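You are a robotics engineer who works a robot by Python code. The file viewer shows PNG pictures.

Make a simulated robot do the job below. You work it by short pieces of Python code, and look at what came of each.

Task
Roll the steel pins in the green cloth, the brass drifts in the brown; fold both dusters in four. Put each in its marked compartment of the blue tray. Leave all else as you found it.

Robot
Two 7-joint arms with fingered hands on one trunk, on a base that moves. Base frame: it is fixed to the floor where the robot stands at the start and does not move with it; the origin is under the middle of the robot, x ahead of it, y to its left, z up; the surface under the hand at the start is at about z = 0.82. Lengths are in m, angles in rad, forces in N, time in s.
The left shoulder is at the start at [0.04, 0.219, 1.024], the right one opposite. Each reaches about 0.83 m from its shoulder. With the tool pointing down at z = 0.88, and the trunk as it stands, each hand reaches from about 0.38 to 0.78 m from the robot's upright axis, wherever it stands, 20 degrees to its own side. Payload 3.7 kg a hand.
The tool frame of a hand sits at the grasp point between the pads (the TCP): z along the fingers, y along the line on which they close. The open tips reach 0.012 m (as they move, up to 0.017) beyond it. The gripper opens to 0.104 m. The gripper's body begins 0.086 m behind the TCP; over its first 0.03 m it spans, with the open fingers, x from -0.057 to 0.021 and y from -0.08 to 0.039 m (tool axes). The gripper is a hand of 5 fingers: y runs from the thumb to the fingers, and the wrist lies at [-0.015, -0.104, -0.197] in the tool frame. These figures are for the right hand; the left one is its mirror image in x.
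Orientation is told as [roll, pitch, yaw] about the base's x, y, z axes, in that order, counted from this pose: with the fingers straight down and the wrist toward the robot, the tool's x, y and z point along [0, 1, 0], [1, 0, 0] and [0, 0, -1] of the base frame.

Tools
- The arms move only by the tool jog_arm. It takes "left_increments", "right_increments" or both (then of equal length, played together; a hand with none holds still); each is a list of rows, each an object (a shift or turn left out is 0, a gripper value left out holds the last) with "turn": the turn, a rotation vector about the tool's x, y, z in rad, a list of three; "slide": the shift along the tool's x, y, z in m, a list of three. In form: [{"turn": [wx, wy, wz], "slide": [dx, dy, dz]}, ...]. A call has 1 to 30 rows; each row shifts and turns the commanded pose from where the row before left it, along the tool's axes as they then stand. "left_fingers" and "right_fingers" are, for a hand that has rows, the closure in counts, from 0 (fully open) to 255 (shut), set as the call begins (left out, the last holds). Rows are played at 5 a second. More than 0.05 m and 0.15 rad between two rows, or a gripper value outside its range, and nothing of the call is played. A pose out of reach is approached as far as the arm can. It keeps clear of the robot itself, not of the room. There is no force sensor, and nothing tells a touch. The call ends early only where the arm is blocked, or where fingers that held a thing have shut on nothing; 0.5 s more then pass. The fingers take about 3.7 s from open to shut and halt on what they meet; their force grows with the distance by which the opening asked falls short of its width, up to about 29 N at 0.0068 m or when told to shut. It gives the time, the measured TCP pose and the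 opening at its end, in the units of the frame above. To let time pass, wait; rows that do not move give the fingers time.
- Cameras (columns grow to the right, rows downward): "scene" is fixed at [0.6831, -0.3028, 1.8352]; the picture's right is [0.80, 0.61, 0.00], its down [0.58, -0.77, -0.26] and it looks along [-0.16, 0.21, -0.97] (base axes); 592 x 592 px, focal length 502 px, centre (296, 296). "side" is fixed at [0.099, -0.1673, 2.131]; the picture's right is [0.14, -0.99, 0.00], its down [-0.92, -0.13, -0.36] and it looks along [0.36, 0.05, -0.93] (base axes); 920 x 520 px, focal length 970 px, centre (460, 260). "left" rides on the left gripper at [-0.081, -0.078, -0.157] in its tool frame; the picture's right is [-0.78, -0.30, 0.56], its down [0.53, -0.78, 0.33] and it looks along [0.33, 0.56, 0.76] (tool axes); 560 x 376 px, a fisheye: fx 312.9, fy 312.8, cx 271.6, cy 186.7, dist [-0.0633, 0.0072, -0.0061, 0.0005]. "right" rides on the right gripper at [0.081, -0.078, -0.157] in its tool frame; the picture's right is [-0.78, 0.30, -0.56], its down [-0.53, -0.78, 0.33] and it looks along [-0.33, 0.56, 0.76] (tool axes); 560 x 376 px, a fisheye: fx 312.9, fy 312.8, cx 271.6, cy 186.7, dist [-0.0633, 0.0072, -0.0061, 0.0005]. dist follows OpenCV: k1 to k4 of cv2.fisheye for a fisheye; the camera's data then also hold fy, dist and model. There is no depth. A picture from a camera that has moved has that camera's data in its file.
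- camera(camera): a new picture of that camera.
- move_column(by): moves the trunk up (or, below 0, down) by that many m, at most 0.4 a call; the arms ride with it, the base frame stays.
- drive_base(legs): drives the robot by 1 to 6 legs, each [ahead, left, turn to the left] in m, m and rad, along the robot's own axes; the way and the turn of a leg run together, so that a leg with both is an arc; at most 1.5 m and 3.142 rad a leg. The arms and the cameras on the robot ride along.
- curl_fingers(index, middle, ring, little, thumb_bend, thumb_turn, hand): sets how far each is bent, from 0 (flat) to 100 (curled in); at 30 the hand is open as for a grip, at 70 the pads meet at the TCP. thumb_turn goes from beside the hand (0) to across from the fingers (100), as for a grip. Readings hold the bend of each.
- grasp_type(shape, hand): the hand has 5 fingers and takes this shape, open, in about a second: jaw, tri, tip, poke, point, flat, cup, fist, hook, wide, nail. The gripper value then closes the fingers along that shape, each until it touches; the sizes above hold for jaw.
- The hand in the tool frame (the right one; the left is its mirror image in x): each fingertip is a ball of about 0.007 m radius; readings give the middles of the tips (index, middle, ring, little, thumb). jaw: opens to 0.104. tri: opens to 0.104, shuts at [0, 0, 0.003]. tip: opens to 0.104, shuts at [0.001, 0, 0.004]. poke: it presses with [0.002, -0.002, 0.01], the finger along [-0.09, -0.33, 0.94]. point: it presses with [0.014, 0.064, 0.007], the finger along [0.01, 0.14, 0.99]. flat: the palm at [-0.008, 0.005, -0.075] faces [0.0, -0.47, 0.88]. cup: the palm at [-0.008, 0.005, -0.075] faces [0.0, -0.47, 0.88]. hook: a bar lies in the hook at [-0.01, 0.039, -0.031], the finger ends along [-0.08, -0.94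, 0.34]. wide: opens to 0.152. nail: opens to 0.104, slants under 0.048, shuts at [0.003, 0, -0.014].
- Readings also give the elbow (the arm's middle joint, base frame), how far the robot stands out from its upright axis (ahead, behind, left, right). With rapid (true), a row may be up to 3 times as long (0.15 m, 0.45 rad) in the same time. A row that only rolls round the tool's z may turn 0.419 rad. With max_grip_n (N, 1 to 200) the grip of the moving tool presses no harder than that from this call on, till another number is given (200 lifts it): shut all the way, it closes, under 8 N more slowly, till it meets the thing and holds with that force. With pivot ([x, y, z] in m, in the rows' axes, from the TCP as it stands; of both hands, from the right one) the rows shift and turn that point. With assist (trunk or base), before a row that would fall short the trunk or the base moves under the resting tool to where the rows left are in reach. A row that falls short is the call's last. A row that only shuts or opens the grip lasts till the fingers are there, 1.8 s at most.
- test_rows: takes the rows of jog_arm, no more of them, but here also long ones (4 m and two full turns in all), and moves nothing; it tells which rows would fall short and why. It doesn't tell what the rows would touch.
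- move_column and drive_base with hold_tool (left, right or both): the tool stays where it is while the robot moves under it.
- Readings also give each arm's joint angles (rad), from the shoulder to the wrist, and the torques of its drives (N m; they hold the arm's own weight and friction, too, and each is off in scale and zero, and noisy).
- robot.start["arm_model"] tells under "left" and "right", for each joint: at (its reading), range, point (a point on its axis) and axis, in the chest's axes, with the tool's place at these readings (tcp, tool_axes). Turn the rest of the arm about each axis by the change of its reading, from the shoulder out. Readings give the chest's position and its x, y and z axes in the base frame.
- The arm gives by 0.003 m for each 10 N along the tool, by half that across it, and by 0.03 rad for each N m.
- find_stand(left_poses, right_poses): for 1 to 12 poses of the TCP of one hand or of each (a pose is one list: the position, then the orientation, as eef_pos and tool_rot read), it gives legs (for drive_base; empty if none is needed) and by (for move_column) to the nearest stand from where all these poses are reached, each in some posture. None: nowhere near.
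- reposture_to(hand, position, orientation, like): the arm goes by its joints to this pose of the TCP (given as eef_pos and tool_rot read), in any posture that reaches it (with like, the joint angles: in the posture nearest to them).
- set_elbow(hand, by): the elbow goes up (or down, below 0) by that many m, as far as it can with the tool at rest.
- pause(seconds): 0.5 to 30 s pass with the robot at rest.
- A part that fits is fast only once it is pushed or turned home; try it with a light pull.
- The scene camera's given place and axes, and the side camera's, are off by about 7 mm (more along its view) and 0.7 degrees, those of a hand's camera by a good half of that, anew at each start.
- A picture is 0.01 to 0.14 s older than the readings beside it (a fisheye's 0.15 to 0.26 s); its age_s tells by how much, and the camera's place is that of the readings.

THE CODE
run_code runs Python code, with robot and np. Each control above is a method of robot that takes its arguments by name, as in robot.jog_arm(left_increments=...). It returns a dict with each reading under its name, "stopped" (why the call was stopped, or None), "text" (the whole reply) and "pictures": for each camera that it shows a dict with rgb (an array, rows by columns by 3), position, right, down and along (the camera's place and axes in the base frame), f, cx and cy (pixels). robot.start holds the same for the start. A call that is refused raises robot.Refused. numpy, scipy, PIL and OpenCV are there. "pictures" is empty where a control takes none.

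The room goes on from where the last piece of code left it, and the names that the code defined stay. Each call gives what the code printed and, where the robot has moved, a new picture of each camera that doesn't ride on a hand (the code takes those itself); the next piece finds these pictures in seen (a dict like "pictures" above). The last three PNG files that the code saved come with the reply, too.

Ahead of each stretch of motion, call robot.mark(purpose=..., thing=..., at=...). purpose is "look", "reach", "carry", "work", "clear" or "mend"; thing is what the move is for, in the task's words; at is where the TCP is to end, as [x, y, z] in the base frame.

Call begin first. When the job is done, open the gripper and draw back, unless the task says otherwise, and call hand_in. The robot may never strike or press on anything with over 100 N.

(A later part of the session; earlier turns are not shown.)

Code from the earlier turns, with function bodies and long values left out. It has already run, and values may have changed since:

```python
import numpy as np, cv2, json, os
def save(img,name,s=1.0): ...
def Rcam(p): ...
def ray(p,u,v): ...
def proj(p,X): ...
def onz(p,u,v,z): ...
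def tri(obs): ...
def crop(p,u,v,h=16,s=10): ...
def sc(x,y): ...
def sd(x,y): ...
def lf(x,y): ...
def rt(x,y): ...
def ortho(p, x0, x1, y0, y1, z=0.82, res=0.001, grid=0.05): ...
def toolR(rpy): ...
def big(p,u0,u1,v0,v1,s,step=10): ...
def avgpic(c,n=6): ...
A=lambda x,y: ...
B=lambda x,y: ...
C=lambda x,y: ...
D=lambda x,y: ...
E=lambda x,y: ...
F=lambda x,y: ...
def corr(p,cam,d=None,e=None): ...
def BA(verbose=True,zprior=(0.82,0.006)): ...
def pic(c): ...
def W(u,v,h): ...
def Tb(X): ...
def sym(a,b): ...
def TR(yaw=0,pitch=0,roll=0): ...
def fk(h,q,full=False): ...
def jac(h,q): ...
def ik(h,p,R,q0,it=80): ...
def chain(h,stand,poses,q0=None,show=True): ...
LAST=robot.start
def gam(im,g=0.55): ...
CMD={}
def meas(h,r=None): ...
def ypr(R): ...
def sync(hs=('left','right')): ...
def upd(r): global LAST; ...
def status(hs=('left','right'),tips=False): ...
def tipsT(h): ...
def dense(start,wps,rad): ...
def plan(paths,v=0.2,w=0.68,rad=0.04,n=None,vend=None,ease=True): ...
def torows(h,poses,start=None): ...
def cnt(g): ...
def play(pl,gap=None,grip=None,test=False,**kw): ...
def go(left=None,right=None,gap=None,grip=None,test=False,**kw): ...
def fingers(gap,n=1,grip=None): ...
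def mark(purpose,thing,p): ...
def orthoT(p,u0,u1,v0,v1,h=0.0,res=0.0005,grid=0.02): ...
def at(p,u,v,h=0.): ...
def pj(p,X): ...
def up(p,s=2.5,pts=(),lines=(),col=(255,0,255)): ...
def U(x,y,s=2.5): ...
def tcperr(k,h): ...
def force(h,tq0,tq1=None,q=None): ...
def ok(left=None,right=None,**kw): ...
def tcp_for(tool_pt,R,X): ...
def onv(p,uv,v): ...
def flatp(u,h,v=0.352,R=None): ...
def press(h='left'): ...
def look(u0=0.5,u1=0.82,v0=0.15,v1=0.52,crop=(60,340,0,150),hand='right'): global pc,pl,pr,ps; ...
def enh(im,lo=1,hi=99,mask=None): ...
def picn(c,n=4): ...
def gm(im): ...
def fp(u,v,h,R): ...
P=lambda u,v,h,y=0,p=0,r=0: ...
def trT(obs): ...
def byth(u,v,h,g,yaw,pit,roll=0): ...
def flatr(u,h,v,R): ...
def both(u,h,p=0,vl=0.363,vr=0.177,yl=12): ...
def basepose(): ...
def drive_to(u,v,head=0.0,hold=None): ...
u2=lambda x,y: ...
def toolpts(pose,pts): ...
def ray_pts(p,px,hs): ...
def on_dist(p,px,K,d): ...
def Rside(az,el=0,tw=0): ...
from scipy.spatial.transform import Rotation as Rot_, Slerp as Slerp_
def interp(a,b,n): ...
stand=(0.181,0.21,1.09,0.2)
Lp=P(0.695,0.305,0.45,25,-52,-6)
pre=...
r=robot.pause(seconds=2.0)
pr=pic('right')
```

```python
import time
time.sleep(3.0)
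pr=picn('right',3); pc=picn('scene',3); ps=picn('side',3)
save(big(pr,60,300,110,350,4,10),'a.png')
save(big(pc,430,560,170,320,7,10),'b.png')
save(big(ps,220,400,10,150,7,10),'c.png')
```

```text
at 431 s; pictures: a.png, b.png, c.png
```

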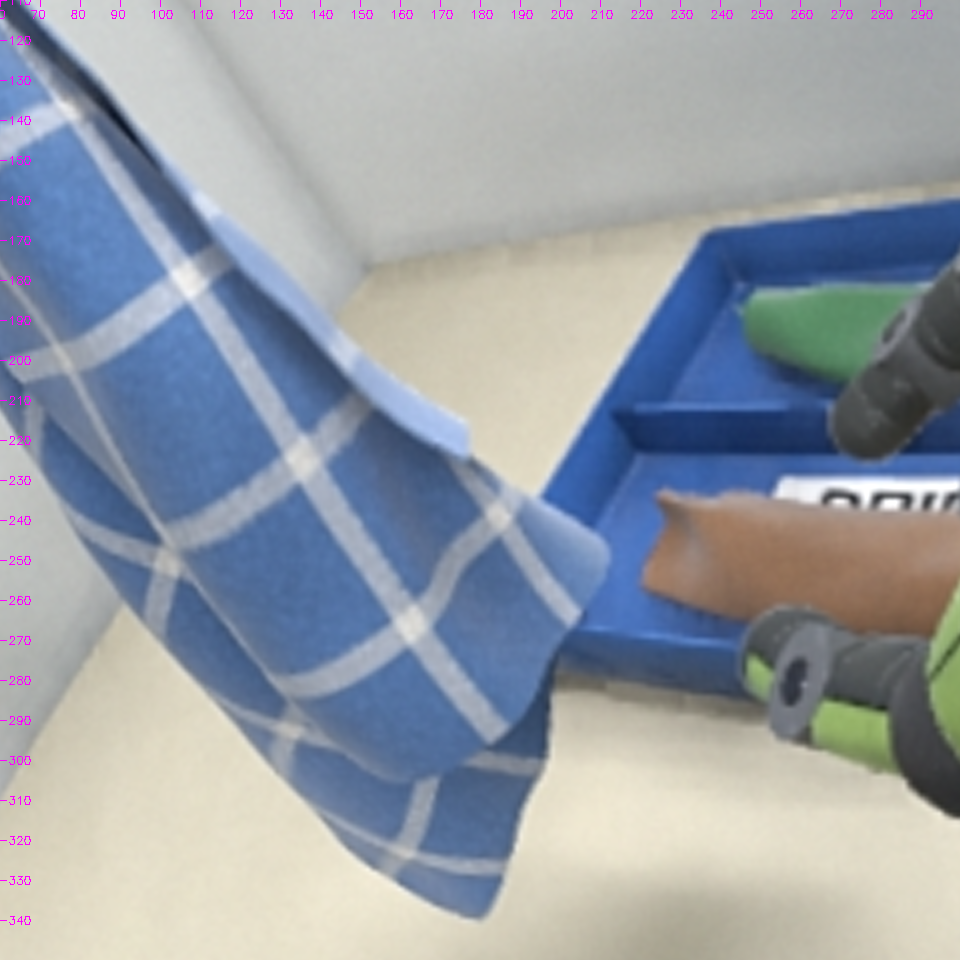

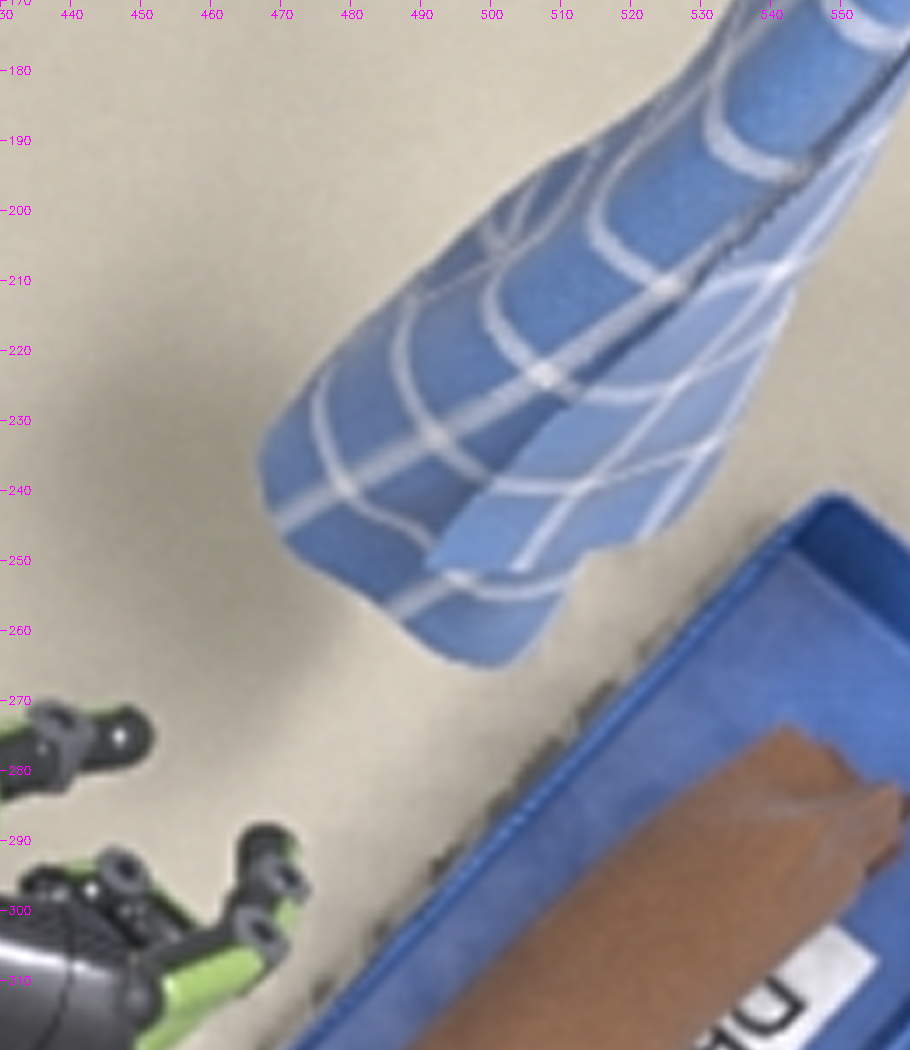

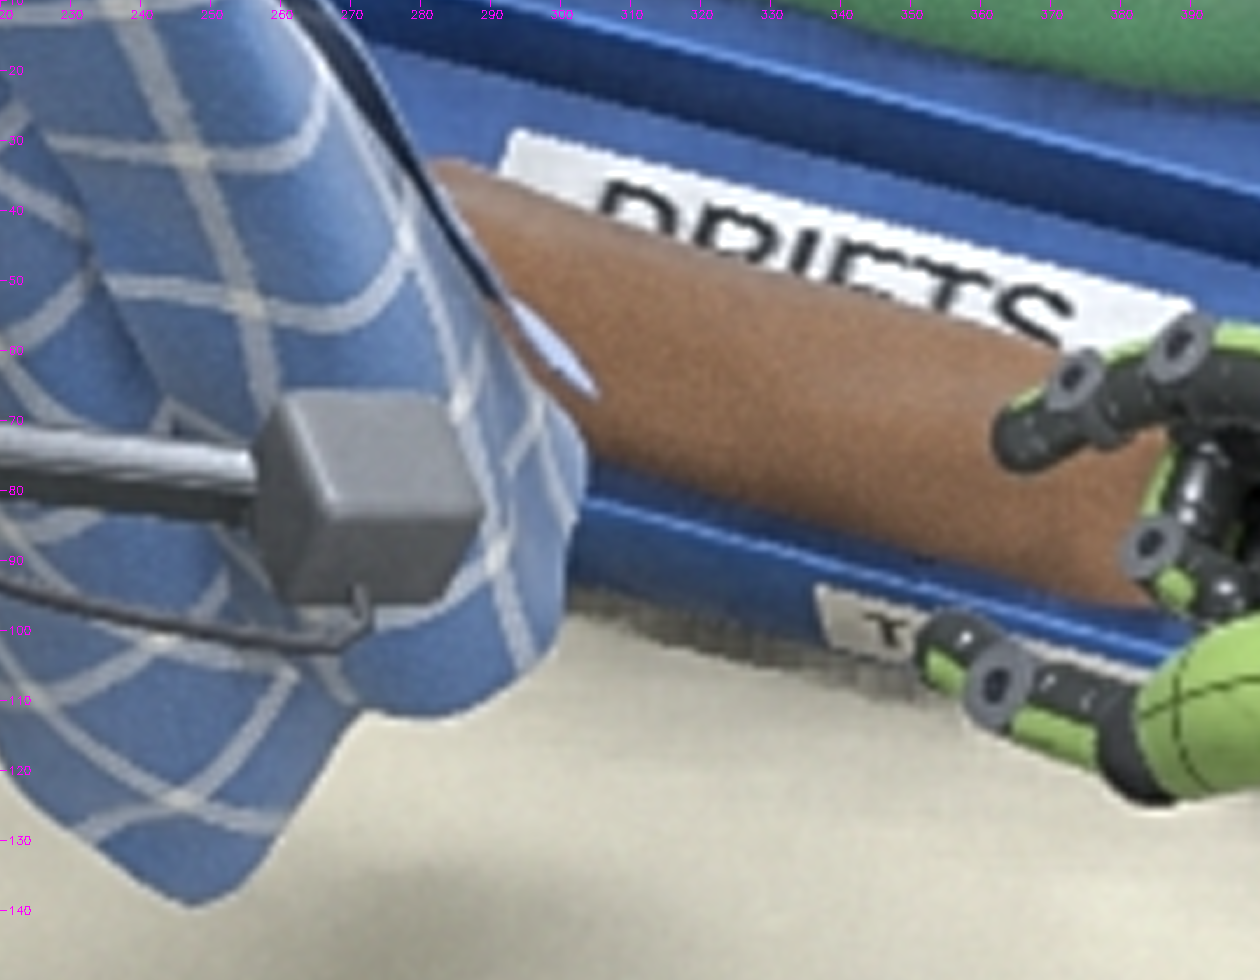

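```python
F3={'corner':((490.5,251),(305.5,67),(177.5,224)),'e_up1':((501,239),(296,57),(147,201)),'e_up2':((512,226),(286,45),(114,167)),'A0':((470,246),(295,105),(185,294)),'A1':((479.5,240),(290.5,89),(163,267)),'A2':((492,232.5),(285.5,68),(136,225)),'A3':((507.5,223.5),(278,45),(106.5,180)),'B0':((486,257.5),(301.5,84),(204,265)),'B1':((495.5,252.5),(296.5,69),(184.5,238.5)),'thumb':((447.5,275),(357,103),(257,273)),'index':((468,292),(367,72.5),(278,215))}
XX={}
for k,(a,b,c) in F3.items():
    X=trT([(pc,a),(ps,b),(pr,c)]); XX[k]=X
    print(k,X,'sc+side',trT([(pc,a),(ps,b)]),'sc+r',trT([(pc,a),(pr,c)]),'res',np.round(pj(pc,X)-a,1),np.round(pj(ps,X)-b,1),np.round(pj(pr,X)-c,1))
print(tipsT('right')[[4,0]])
hs=np.linspace(0.15,0.36,421)
for nm,px,d in (('e_low1',(504.5,251.5),0.026),('e_low2',(522,247),0.063),('x11',(512,239.5),0.0368)):
    X=ray_pts(pc,px,hs); dd=np.linalg.norm(X-XX['corner'],axis=1)-d
    ix=np.where(np.sign(dd[1:])!=np.sign(dd[:-1]))[0]
    if len(ix)==0: ix=[np.argmin(np.abs(dd))]
    print(nm,[(np.round(X[i],4),np.round(pj(ps,X[i]),1),np.round(pj(pr,X[i]),1)) for i in ix])
```

```text
corner [0.725  0.2305 0.2177] sc+side [0.7255 0.2332 0.2114] sc+r [0.7256 0.2289 0.2202] res [-0.2 -0.1] [ 0.5 -2. ] [-0.4  3.1]
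e_up1 [0.7223 0.2404 0.245 ] sc+side [0.7228 0.2432 0.2388] sc+r [0.7245 0.2427 0.2456] res [-2.   0.8] [-1.1 -3.8] [-0.5  3. ]
e_up2 [0.7192 0.2472 0.2792] sc+side [0.7199 0.252  0.27  ] sc+r [0.723  0.2509 0.2806] res [-3.5  1.4] [-1.4 -6.3] [-1.9  5.3]
A0 [0.6936 0.2424 0.1652] sc+side [0.6943 0.2444 0.1585] sc+r [0.6937 0.2385 0.1704] res [ 0.4 -0.8] [ 0.4 -1.5] [1.1 2.5]
A1 [0.6986 0.2453 0.1968] sc+side [0.6994 0.2475 0.1906] sc+r [0.6989 0.2429 0.2   ] res [ 0.1 -0.6] [ 0.4 -1.4] [1.  2.2]
A2 [0.7057 0.2475 0.2367] sc+side [0.7062 0.2502 0.2306] sc+r [0.7064 0.2454 0.2393] res [ 0.  -0.3] [ 0.7 -1.8] [-0.3  3.3]
A3 [0.7133 0.2536 0.2754] sc+side [0.714  0.2565 0.2694] sc+r [0.7141 0.2526 0.277 ] res [-0.3 -0.2] [ 0.6 -1.9] [-0.2  2.7]
B0 [0.7286 0.2468 0.1601] sc+side [0.7286 0.2482 0.1567] sc+r [0.7286 0.245  0.1629] res [0.1 0.1] [ 0.2 -1.1] [-0.2  1.8]
B1 [0.7331 0.2501 0.1906] sc+side [0.7339 0.2527 0.1841] sc+r [0.7334 0.2478 0.1937] res [ 0.1 -0.4] [ 0.6 -1.6] [0.2 2.5]
thumb [0.7017 0.155  0.2011] sc+side [0.7023 0.1564 0.1953] sc+r [0.7021 0.1541 0.2039] res [-0.2 -0.3] [-0.2 -1.9] [1.6 3.1]
index [0.7451 0.1549 0.2062] sc+side [0.7462 0.1562 0.2007] sc+r [0.7454 0.1546 0.2075] res [ 0.  -0.6] [-0.  -1.3] [1.7 1.8]
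[[0.7046 0.1575 0.1993]
 [0.7472 0.1587 0.2059]]
e_low1 [(array([0.7425, 0.2494, 0.2125]), array([297.5,  52.6]), array([176.4, 215.2])), (array([0.7418, 0.2357, 0.2365]), array([304.5,  45.3]), array([170.3, 193.8]))]
e_low2 [(array([0.7586, 0.282 , 0.2035]), array([279.4,  40.4]), array([168. , 209.9])), (array([0.755 , 0.2407, 0.272 ]), array([300.1,  19.8]), array([150.8, 147.6]))]
x11 [(array([0.737 , 0.2609, 0.2365]), array([284.8,  43.6]), array([148.3, 199.5]))]
at 431 s; pictures: none, as the robot has not moved
```

```python
Rg=CMD['right'][1]
pth=[(np.array([0.735,0.205,0.198]),Rg),(np.array([0.7393,0.2295,0.2001]),Rg),(np.array([0.7438,0.2385,0.2101]),Rg),(np.array([0.7455,0.243,0.228]),Rg)]
print(go(right=pth,v=0.06,vend=0.02,rad=0.01))
status(['right'],tips=True)
time.sleep(1.5)
pr=picn('right',2); pc=picn('scene',3); ps=picn('side',3)
save(big(pr,150,350,140,340,5,10),'a.png')
save(big(pc,450,550,200,300,9,10),'b.png')
save(big(ps,250,360,15,110,10,10),'c.png')
```

```text
True
t 434.0 base [0.181 0.21 ] head 0.2 chest z 1.092
  right [0.7465 0.2425 0.2279] [-1.7 -8.8 63.7] meas-cmd mm [ 1.  -0.5 -0.1] gap 0.0293 bend [59.0, 93.0, 95.0, 96.0, 59.0, 100.0] 
      elbow [ 0.48 -0.18  0.2 ] q [1.244, 0.618, -1.094, 1.812, -2.253, 0.658, -1.513] tq [15.55, 1.54, 7.38, 1.42, -0.37, -1.02, -0.02]
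      tips [[0.7677, 0.2461, 0.2294], [0.7393, 0.1967, 0.2402], [0.7372, 0.1815, 0.2286], [0.7375, 0.1705, 0.2211], [0.7252, 0.2452, 0.2228]]
at 434 s; pictures: scene, side, a.png, b.png, c.png
```

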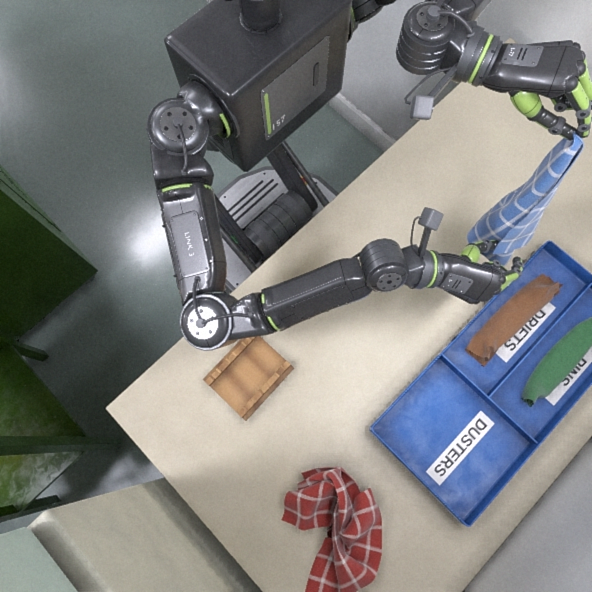

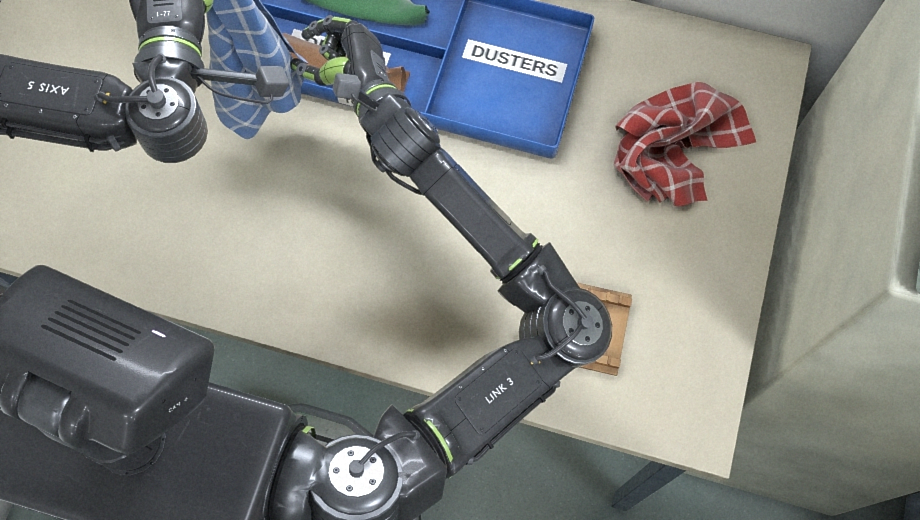

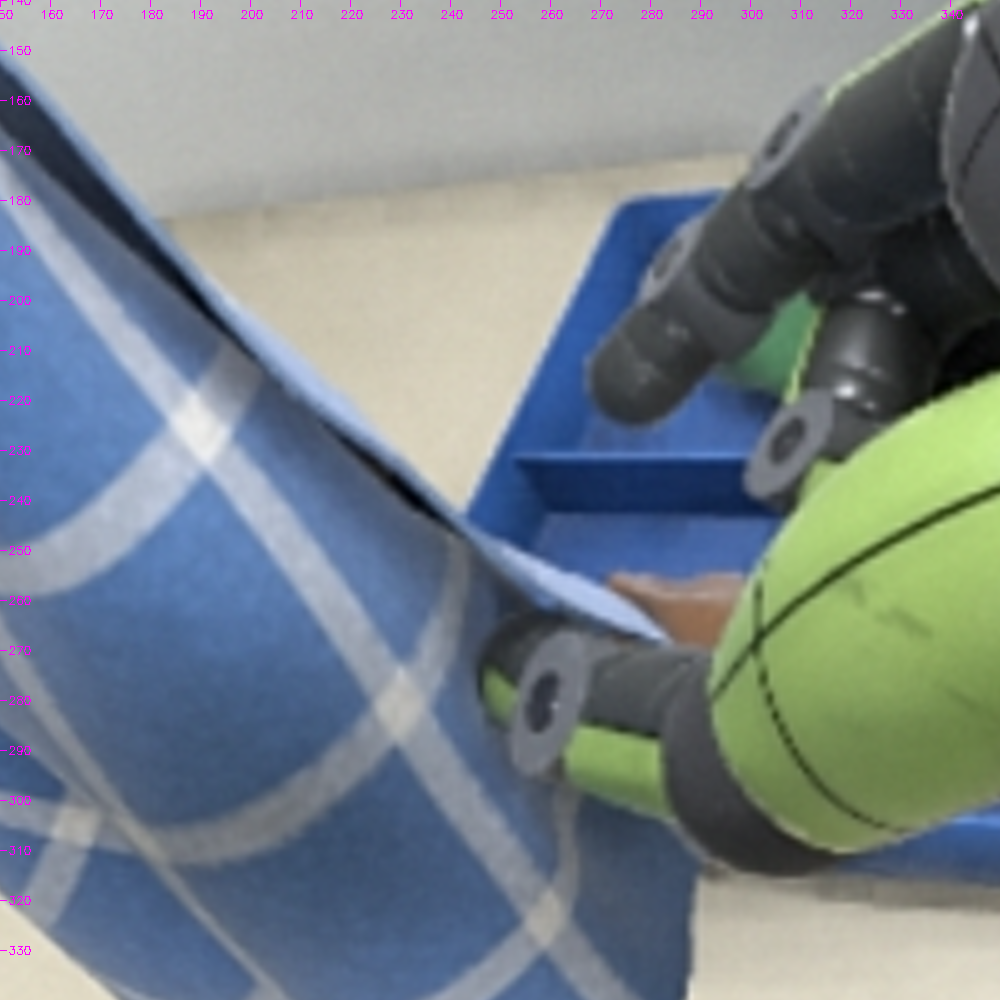

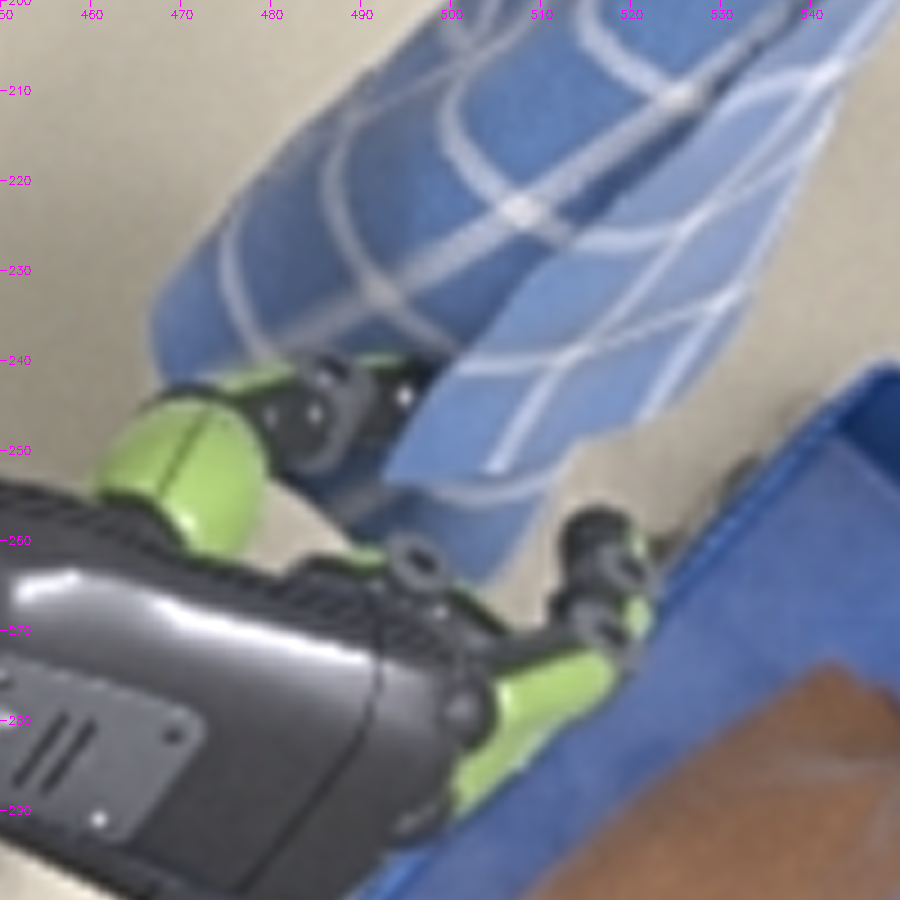

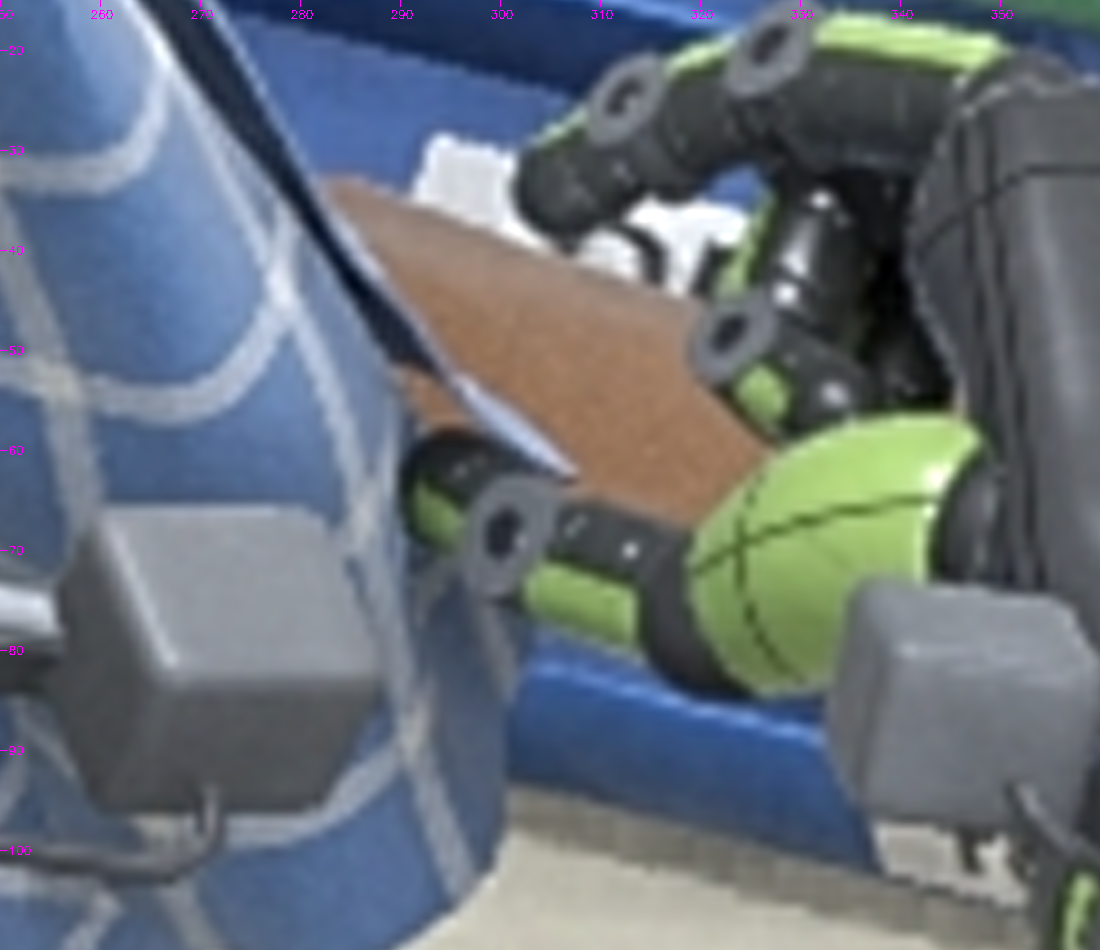

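```python
p0,R0_=CMD['right']
tg=(p0+R0_@np.array([0.0,-0.012,0.002]),R0_)
print(go(right=[tg],gap={'right':0.0},grip=10,n=4,ease=False))
status(tips=True); t_=tipsT('right'); print('tip dist',np.linalg.norm(t_[0]-t_[4]))
pr=picn('right',2); pc=picn('scene',3); ps=picn('side',3)
save(big(pr,150,350,140,340,5,10),'a.png')
save(big(pc,450,550,200,300,9,10),'b.png')
```

```text
True
t 435.4 base [0.181 0.21 ] head 0.2 chest z 1.092
  left [0.6955 0.3044 0.4499] [ 24.8 -52.   -5.8] meas-cmd mm [ 0.5 -0.6 -0.1] gap 0.0036 bend [70.0, 100.0, 100.0, 100.0, 69.0, 100.0] 
      elbow [0.43 0.53 0.48] q [2.356, 0.396, -1.672, 1.909, 0.771, -1.81, 1.667] tq [15.07, -0.57, 5.46, -0.5, -1.26, 0.04, -0.06]
      tips [[0.7022, 0.3046, 0.4526], [0.6471, 0.2979, 0.485], [0.6345, 0.3105, 0.4847], [0.6265, 0.3199, 0.4862], [0.6929, 0.3025, 0.443]]
  right [0.7347 0.244  0.225 ] [-1.7 -8.8 63.7] meas-cmd mm [ 0.8 -1.1 -0.3] gap 0.0046 bend [67.0, 93.0, 95.0, 96.0, 70.0, 100.0] 
      elbow [ 0.48 -0.18  0.19] q [1.222, 0.627, -1.082, 1.861, -2.299, 0.681, -1.473] tq [15.88, 1.32, 7.37, 1.03, -0.31, -0.98, -0.07]
      tips [[0.7449, 0.2472, 0.2255], [0.7275, 0.1982, 0.2373], [0.7254, 0.183, 0.2257], [0.7256, 0.1719, 0.2182], [0.7271, 0.2475, 0.2223]]
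tip dist 0.01810690476033927
at 436 s; pictures: scene, side, a.png, b.png
```

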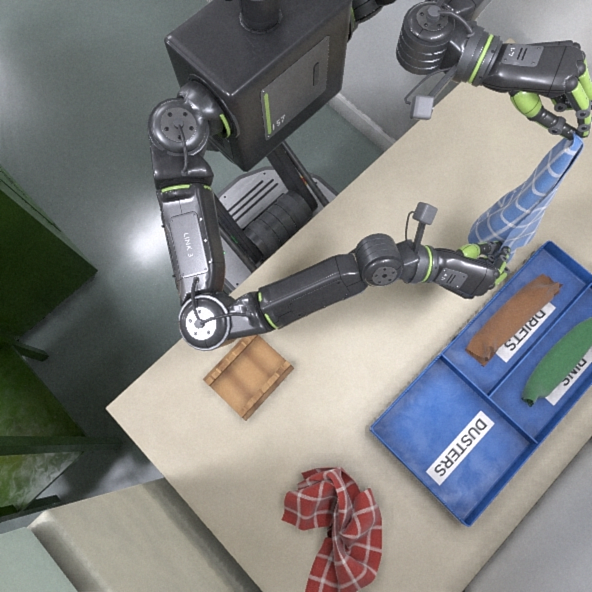

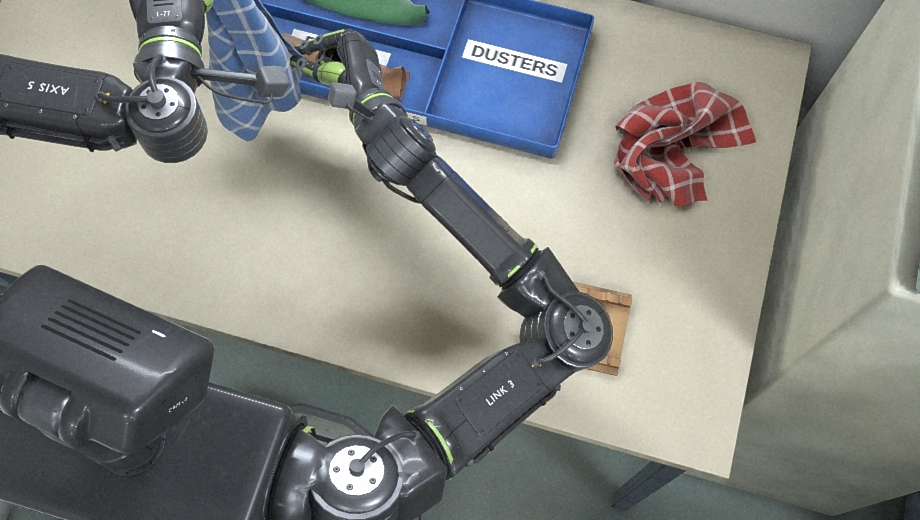

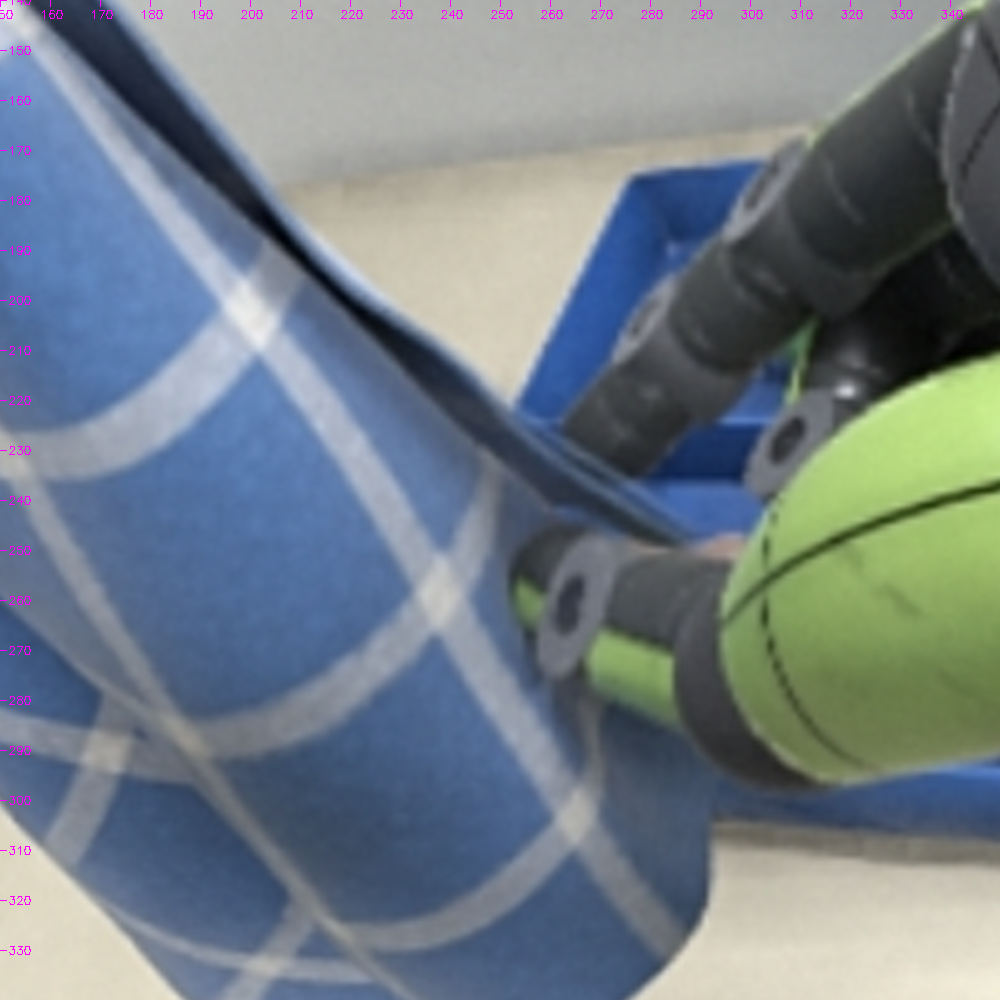

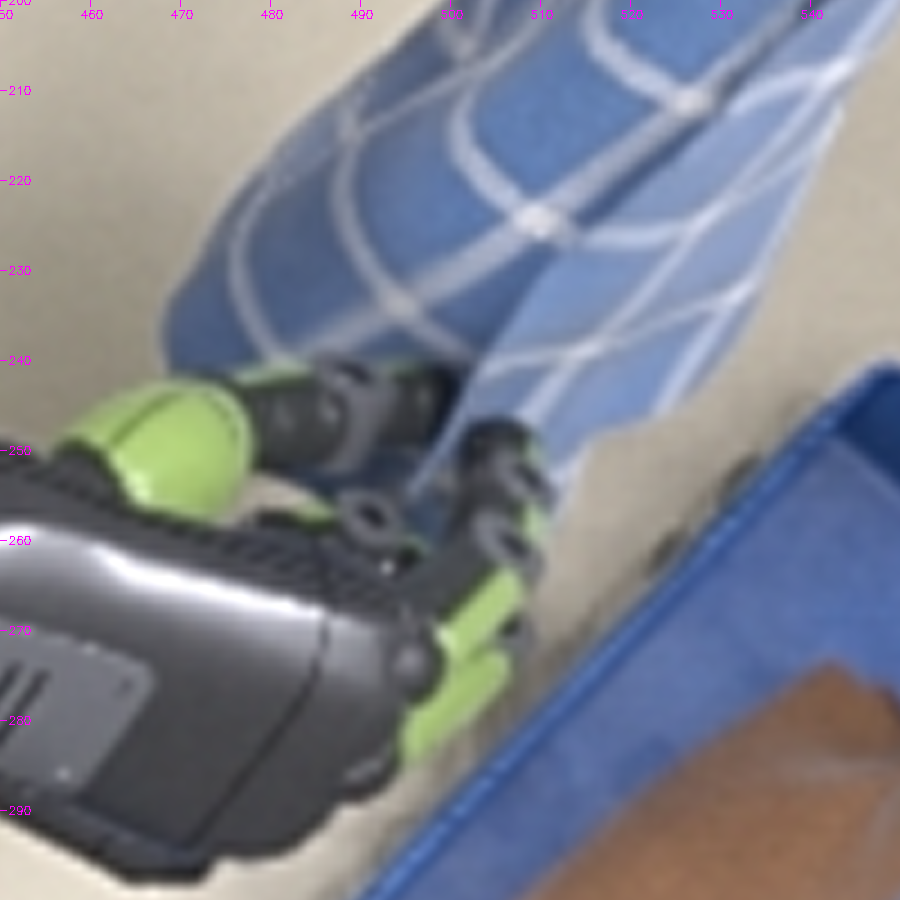

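```python
print(fingers({'right':0.0},n=2,grip=10))
status(['right']); t_=tipsT('right'); print('tip dist',np.linalg.norm(t_[0]-t_[4]))
def PT(u,v,h,yaw,tv=0,tu=0):
    """yaw, then lean: tv>0 the fingers point toward +v, tu>0 toward +u"""
    R_=Rot_.from_euler('y',-tu,degrees=True).as_matrix()@Rot_.from_euler('x',tv,degrees=True).as_matrix()@TR(yaw,0,0)
    return (np.array([u,v,h],float),R_)
print(PT(0,0,0,0,20,0)[1][:,2],PT(0,0,0,0,0,20)[1][:,2])
for stand_ in ((0.181,0.21,1.09,0.2),(0.11,0.17,1.09,0)):
    print(stand_)
    chain('right',stand_,interp(CMD['right'],PT(0.50,0.04,0.33,-40,25,15),5)+[PT(0.50,0.12,0.22,-45,22,8),PT(0.50,0.22,0.10,-45,20,0),PT(0.50,0.12,0.08,-45,20,0),PT(0.50,0.03,0.02,-45,20,0)])
    chain('left',stand_,interp(CMD['left'],PT(0.742,0.04,0.33,-70,-15,15),4)+[PT(0.742,0.12,0.22,-75,-5,8),PT(0.742,0.22,0.10,-75,5,0),PT(0.742,0.12,0.08,-75,10,0),PT(0.742,0.03,0.02,-75,15,0)])
```

```text
True
t 438.7 base [0.181 0.21 ] head 0.2 chest z 1.092
  right [0.7348 0.2441 0.2251] [-1.7 -8.9 63.7] meas-cmd mm [ 0.9 -1.  -0.2] gap 0.0 bend [68.0, 100.0, 100.0, 100.0, 70.0, 100.0] 
      elbow [ 0.48 -0.18  0.19] q [1.222, 0.627, -1.084, 1.861, -2.297, 0.679, -1.475] tq [15.46, 1.14, 7.38, 1.2, -0.39, -0.98, -0.04]
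tip dist 0.011050339361304715
[ 0.      0.342  -0.9397] [ 0.342   0.     -0.9397]
(0.181, 0.21, 1.09, 0.2)
   right [0.687 0.204 0.246] err 0.000 margin 0.43 [ 1.35  0.76 -1.09  2.09 -2.27  0.97 -1.29] elbow [ 0.46 -0.21  0.23]
   right [0.64  0.163 0.267] err 0.000 margin 0.26 [ 1.59  0.88 -1.17  2.25 -2.1   1.19 -1.13] elbow [ 0.44 -0.24  0.28]
   right [0.594 0.122 0.288] err 0.000 margin 0.17 [ 1.92  0.97 -1.3   2.35 -1.85  1.35 -1.03] elbow [ 0.4  -0.26  0.34]
   right [0.547 0.081 0.309] err 0.000 margin 0.14 [ 2.25  1.02 -1.41  2.38 -1.56  1.51 -1.  ] elbow [ 0.36 -0.27  0.39]
   right [0.5  0.04 0.33] err 0.000 margin 0.16 [ 2.48  1.04 -1.45  2.36 -1.32  1.71 -1.  ] elbow [ 0.33 -0.27  0.41]
   right [0.5  0.12 0.22] err 0.000 margin 0.07 [ 2.37  0.66 -1.67  2.45 -1.41  1.55 -0.51] elbow [ 0.41 -0.18  0.46]
   right [0.5  0.22 0.1 ] err 0.000 margin 0.25 [ 2.11  0.18 -1.84  2.26 -1.6   1.42 -0.23] elbow [ 0.49 -0.04  0.43]
   right [0.5  0.12 0.08] err 0.000 margin 0.01 [ 2.01  0.56 -1.91  2.51 -1.79  1.49 -0.33] elbow [ 0.48 -0.16  0.38]
   right [0.5  0.03 0.02] err 0.061 margin 0.00 [ 1.63  1.03 -1.87  2.51 -2.21  1.57 -0.65] elbow [ 0.4  -0.27  0.28]
   left [0.707 0.239 0.42 ] err 0.000 margin 0.53 [ 2.23  0.42 -1.58  1.9   0.78 -1.48  1.43] elbow [0.45 0.54 0.45]
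   left [0.718 0.172 0.39 ] err 0.000 margin 0.74 [ 2.06  0.4  -1.44  1.78  0.89 -1.16  1.06] elbow [0.48 0.54 0.41]
   left [0.73  0.106 0.36 ] err 0.000 margin 0.67 [ 1.94  0.27 -1.37  1.49  1.24 -0.92  0.49] elbow [0.51 0.5  0.39]
   left [0.742 0.04  0.33 ] err 0.000 margin 0.38 [ 1.83 -0.02 -1.22  0.95  1.69 -1.02 -0.3 ] elbow [0.52 0.41 0.36]
   left [0.742 0.12  0.22 ] err 0.000 margin 0.55 [ 1.66  0.15 -1.24  1.13  1.67 -1.16 -0.38] elbow [0.53 0.46 0.31]
   left [0.742 0.22  0.1  ] err 0.000 margin 0.72 [ 1.49  0.31 -1.31  1.2   1.64 -1.25 -0.48] elbow [0.53 0.51 0.25]
   left [0.742 0.12  0.08 ] err 0.000 margin 0.38 [ 1.52 -0.02 -1.38  0.91  1.57 -1.24 -0.43] elbow [0.54 0.41 0.26]
   left [0.742 0.03  0.02 ] err 0.175 margin 0.00 [ 1.5  -0.4  -1.37  0.03  1.55 -1.19 -0.77] elbow [0.5  0.29 0.26]
(0.11, 0.17, 1.09, 0)
   right [0.687 0.204 0.246] err 0.000 margin 0.62 [ 1.45  0.57 -1.22  1.76 -2.24  0.84 -1.36] elbow [ 0.42 -0.2   0.25]
   right [0.64  0.163 0.267] err 0.000 margin 0.55 [ 1.67  0.69 -1.33  1.96 -2.14  1.06 -1.17] elbow [ 0.4  -0.24  0.3 ]
   right [0.594 0.122 0.288] err 0.000 margin 0.42 [ 1.92  0.77 -1.43  2.09 -1.95  1.26 -1.07] elbow [ 0.37 -0.25  0.36]
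   right [0.547 0.081 0.309] err 0.000 margin 0.35 [ 2.18  0.82 -1.52  2.16 -1.71  1.42 -1.02] elbow [ 0.34 -0.27  0.4 ]
   right [0.5  0.04 0.33] err 0.000 margin 0.34 [ 2.4   0.85 -1.58  2.18 -1.49  1.6  -1.01] elbow [ 0.3  -0.27  0.44]
   right [0.5  0.12 0.22] err 0.000 margin 0.33 [ 2.28  0.51 -1.75  2.18 -1.53  1.5  -0.63] elbow [ 0.37 -0.19  0.46]
   right [0.5  0.22 0.1 ] err 0.000 margin 0.51 [ 2.02  0.11 -1.85  1.96 -1.64  1.43 -0.46] elbow [ 0.44 -0.06  0.4 ]
   right [0.5  0.12 0.08] err 0.000 margin 0.31 [ 1.95  0.45 -1.89  2.21 -1.8   1.46 -0.51] elbow [ 0.42 -0.17  0.37]
   right [0.5  0.03 0.02] err 0.000 margin 0.19 [ 1.68  0.8  -1.87  2.33 -2.11  1.49 -0.69] elbow [ 0.38 -0.26  0.29]
   left [0.707 0.239 0.42 ] err 0.000 margin 0.69 [ 2.09  0.5  -1.54  1.74  0.68 -1.31  1.26] elbow [0.4  0.52 0.41]
   left [0.718 0.172 0.39 ] err 0.000 margin 0.85 [ 1.96  0.44 -1.42  1.58  0.91 -1.01  0.84] elbow [0.42 0.51 0.39]
   left [0.73  0.106 0.36 ] err 0.000 margin 0.68 [ 1.87  0.28 -1.32  1.24  1.39 -0.86  0.15] elbow [0.44 0.46 0.37]
   left [0.742 0.04  0.33 ] err 0.000 margin 0.24 [ 1.85 -0.16 -1.09  0.42  1.77 -1.14 -0.73] elbow [0.44 0.32 0.37]
   left [0.742 0.12  0.22 ] err 0.000 margin 0.43 [ 1.67  0.03 -1.14  0.66  1.7  -1.26 -0.75] elbow [0.46 0.38 0.31]
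   left [0.742 0.22  0.1  ] err 0.000 margin 0.57 [ 1.52  0.17 -1.21  0.68  1.66 -1.35 -0.84] elbow [0.46 0.42 0.26]
   left [0.742 0.12  0.08 ] err 0.005 margin 0.16 [ 1.57 -0.24 -1.23  0.2   1.58 -1.3  -0.93] elbow [0.45 0.3  0.28]
   left [0.742 0.03  0.02 ] err 0.086 margin 0.10 [ 1.45 -0.3  -1.34  0.28  1.47 -1.19 -0.73] elbow [0.44 0.28 0.24]
at 439 s; pictures: scene, side
```

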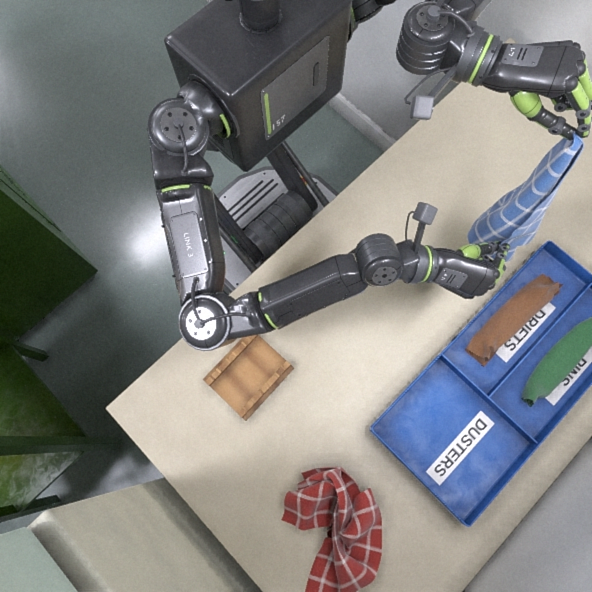

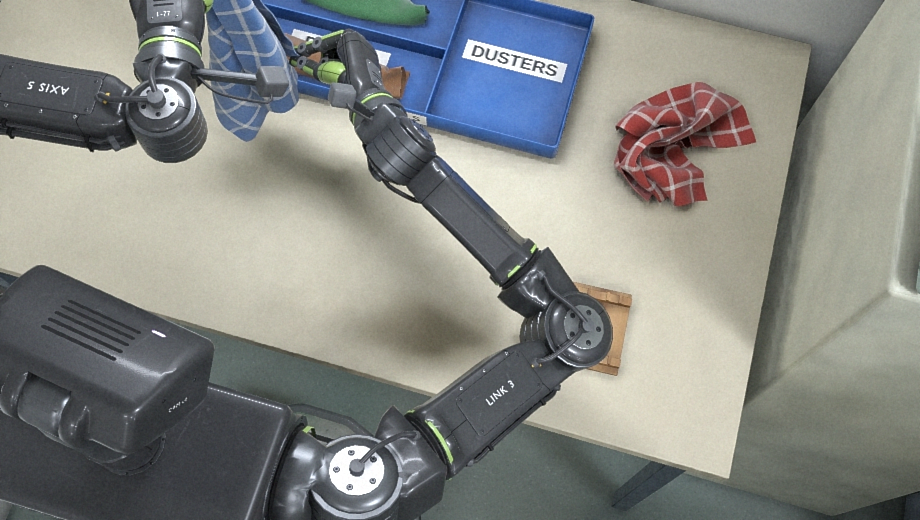

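```python
pr=picn('right',2); pc=picn('scene',3); ps=picn('side',3)
save(big(pr,200,330,180,310,7,10),'a.png')
save(big(pc,465,535,220,285,13,10),'b.png')
save(big(ps,265,335,25,90,13,10),'c.png')
print(LAST['text'][:300]); print(LAST['right_fingertips'],LAST['left_fingertips'])
```

```text
t: 438.7
left_eef_pos: [0.7313, 0.204, 1.2699]
left_tool_rot: [-0.101, -0.907, 0.292]
left_finger_gap: 0.0036
left_shape: tip
left_bend: [70.0, 100.0, 100.0, 100.0, 69.0, 100.0]
left_fingertips: [[-0.0023, 0.0059, 0.0034], [0.0084, -0.0011, -0.0596], [0.0246, -0.0052, -0.0659], [0.0361, -0.006, -0.0
[[0.0051, 0.0041, 0.0045], [-0.0091, -0.0017, -0.059], [-0.0252, -0.0039, -0.0666], [-0.0372, -0.0051, -0.0709], [-0.0008, -0.0052, 0.0036]] [[-0.0023, 0.0059, 0.0034], [0.0084, -0.0011, -0.0596], [0.0246, -0.0052, -0.0659], [0.0361, -0.006, -0.0706], [-0.0004, -0.0074, 0.0018]]
at 439 s; pictures: a.png, b.png, c.png
```

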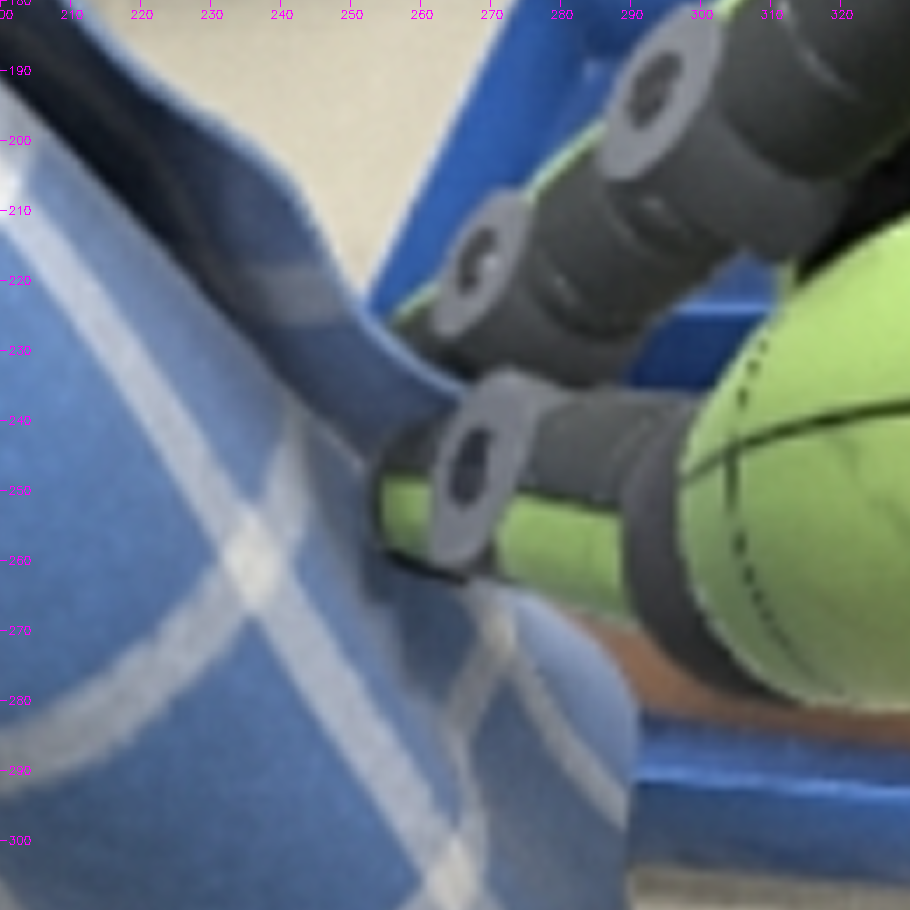

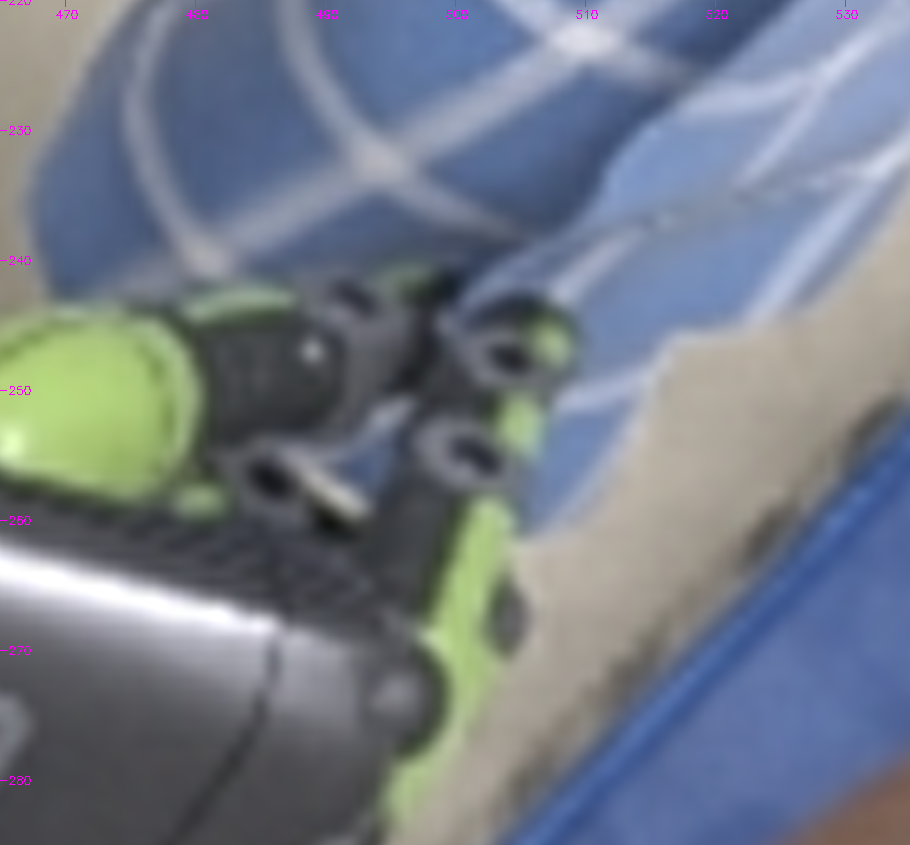

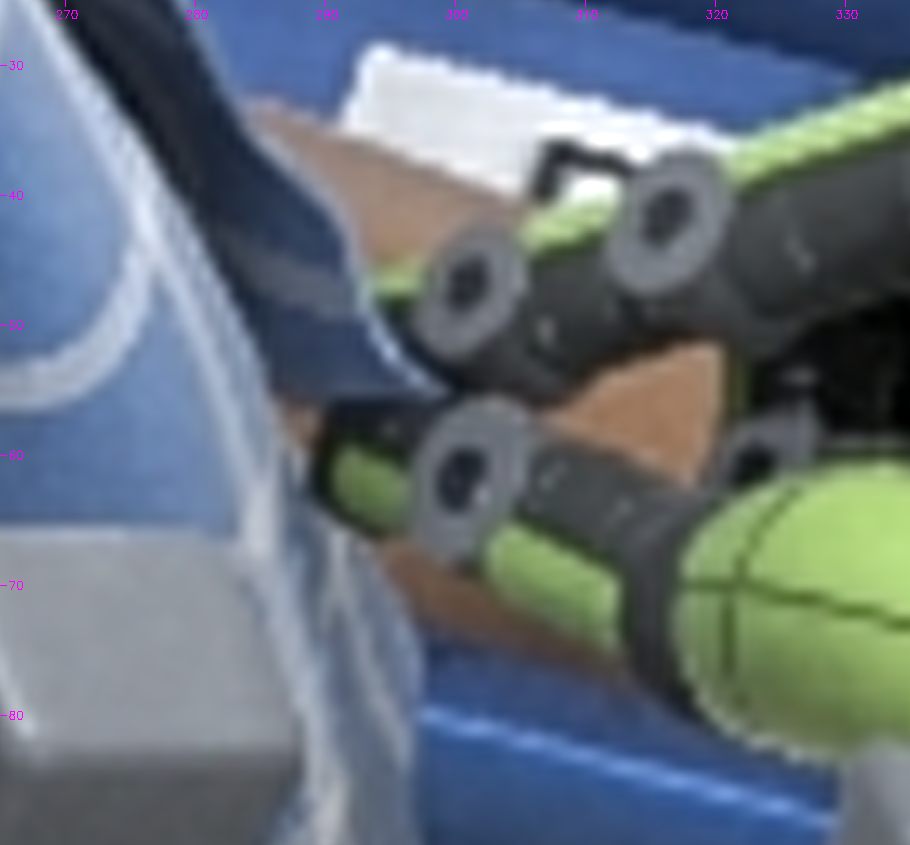

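```python
mark('work','blue duster',(0.62,0.19,0.335))
ds=[(0.0,0.16,0.17),(0.07,0.21,0.07),(0.16,0.17,0.01),(0.22,0.08,0),(0.234,0,0)]
m0=(CMD['left'][0]+CMD['right'][0])/2; m5=np.array([0.622,0.19,0.335])
RLe=PT(0,0,0,-70,-10,12)[1]; RRe=PT(0,0,0,-42,24,12)[1]
sl=Slerp_([0,1],Rot_.from_matrix([CMD['left'][1],RLe])); sr=Slerp_([0,1],Rot_.from_matrix([CMD['right'][1],RRe]))
LS=[];RS=[]
for k,d in enumerate(ds):
    s=(k+1)/5; d=np.array(d); d=d/np.linalg.norm(d)*0.234; m=m0+(m5-m0)*s
    LS.append((m+d/2,sl(s).as_matrix())); RS.append((m-d/2,sr(s).as_matrix()))
chain('left',stand,LS); chain('right',stand,RS)
print(ok(left=LS,right=RS,v=0.1))
print(go(left=LS[:2],right=RS[:2],v=0.09))
status(); print(np.linalg.norm(tipsT('right')[0]-tipsT('right')[4]))
pl=pic('left'); pr=pic('right')
save(np.hstack([gam(pl['rgb'],0.8),gam(pr['rgb'],0.8)]),'a.png',1.6)
```

```text
left [0.696 0.338 0.422] err 0.000 margin 0.45 [ 2.23  0.7  -1.55  2.06  0.78 -1.49  1.36] elbow [0.42 0.62 0.43]
   left [0.713 0.347 0.372] err 0.000 margin 0.46 [ 2.02  0.87 -1.43  2.05  0.9  -1.16  0.99] elbow [0.41 0.66 0.37]
   left [0.739 0.309 0.341] err 0.000 margin 0.68 [ 1.9   0.8  -1.37  1.84  1.19 -0.95  0.53] elbow [0.44 0.64 0.35]
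   left [0.75  0.247 0.336] err 0.000 margin 0.98 [ 1.84  0.58 -1.28  1.52  1.56 -1.    0.04] elbow [0.48 0.59 0.35]
   left [0.739 0.19  0.335] err 0.000 margin 0.72 [ 1.81  0.32 -1.15  1.19  1.77 -1.24 -0.35] elbow [0.51 0.51 0.35]
   right [0.696 0.178 0.252] err 0.000 margin 0.46 [ 1.37  0.82 -1.08  2.06 -2.16  0.92 -1.36] elbow [ 0.45 -0.23  0.24]
   right [0.642 0.135 0.301] err 0.000 margin 0.33 [ 1.69  0.94 -1.14  2.19 -1.92  1.2  -1.23] elbow [ 0.42 -0.25  0.3 ]
   right [0.579 0.139 0.331] err 0.000 margin 0.26 [ 2.12  0.87 -1.34  2.25 -1.67  1.41 -1.  ] elbow [ 0.4  -0.24  0.39]
   right [0.531 0.167 0.336] err 0.000 margin 0.29 [ 2.4   0.66 -1.47  2.22 -1.44  1.53 -0.77] elbow [ 0.4  -0.19  0.47]
   right [0.505 0.19  0.335] err 0.000 margin 0.38 [ 2.53  0.46 -1.53  2.1  -1.26  1.63 -0.66] elbow [ 0.39 -0.13  0.51]
(True, 'every row is in reach')
True
t 441.8 base [0.181 0.21 ] head 0.2 chest z 1.093
  left [0.7133 0.346  0.372 ] [-21.5 -39.3  11. ] meas-cmd mm [ 0.5 -0.9  0.1] gap 0.0036 bend [70.0, 100.0, 100.0, 100.0, 69.0, 100.0] 
      elbow [0.39 0.66 0.4 ] q [2.215, 0.88, -1.665, 2.066, 0.913, -1.058, 1.098] tq [14.27, -4.13, 7.19, -0.06, -1.14, 0.45, -0.12]
  right [0.6424 0.1351 0.301 ] [-14.8   0.   49.8] meas-cmd mm [ 0.2 -0.1 -0.3] gap 0.0 bend [68.0, 100.0, 100.0, 100.0, 70.0, 100.0] 
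      elbow [ 0.43 -0.24  0.28] q [1.55, 0.894, -0.974, 2.203, -1.955, 1.302, -1.262] tq [11.84, 0.13, 6.12, -1.69, -0.71, -0.68, -0.01]
0.011050339361304663
at 442 s; pictures: scene, side, a.png
```

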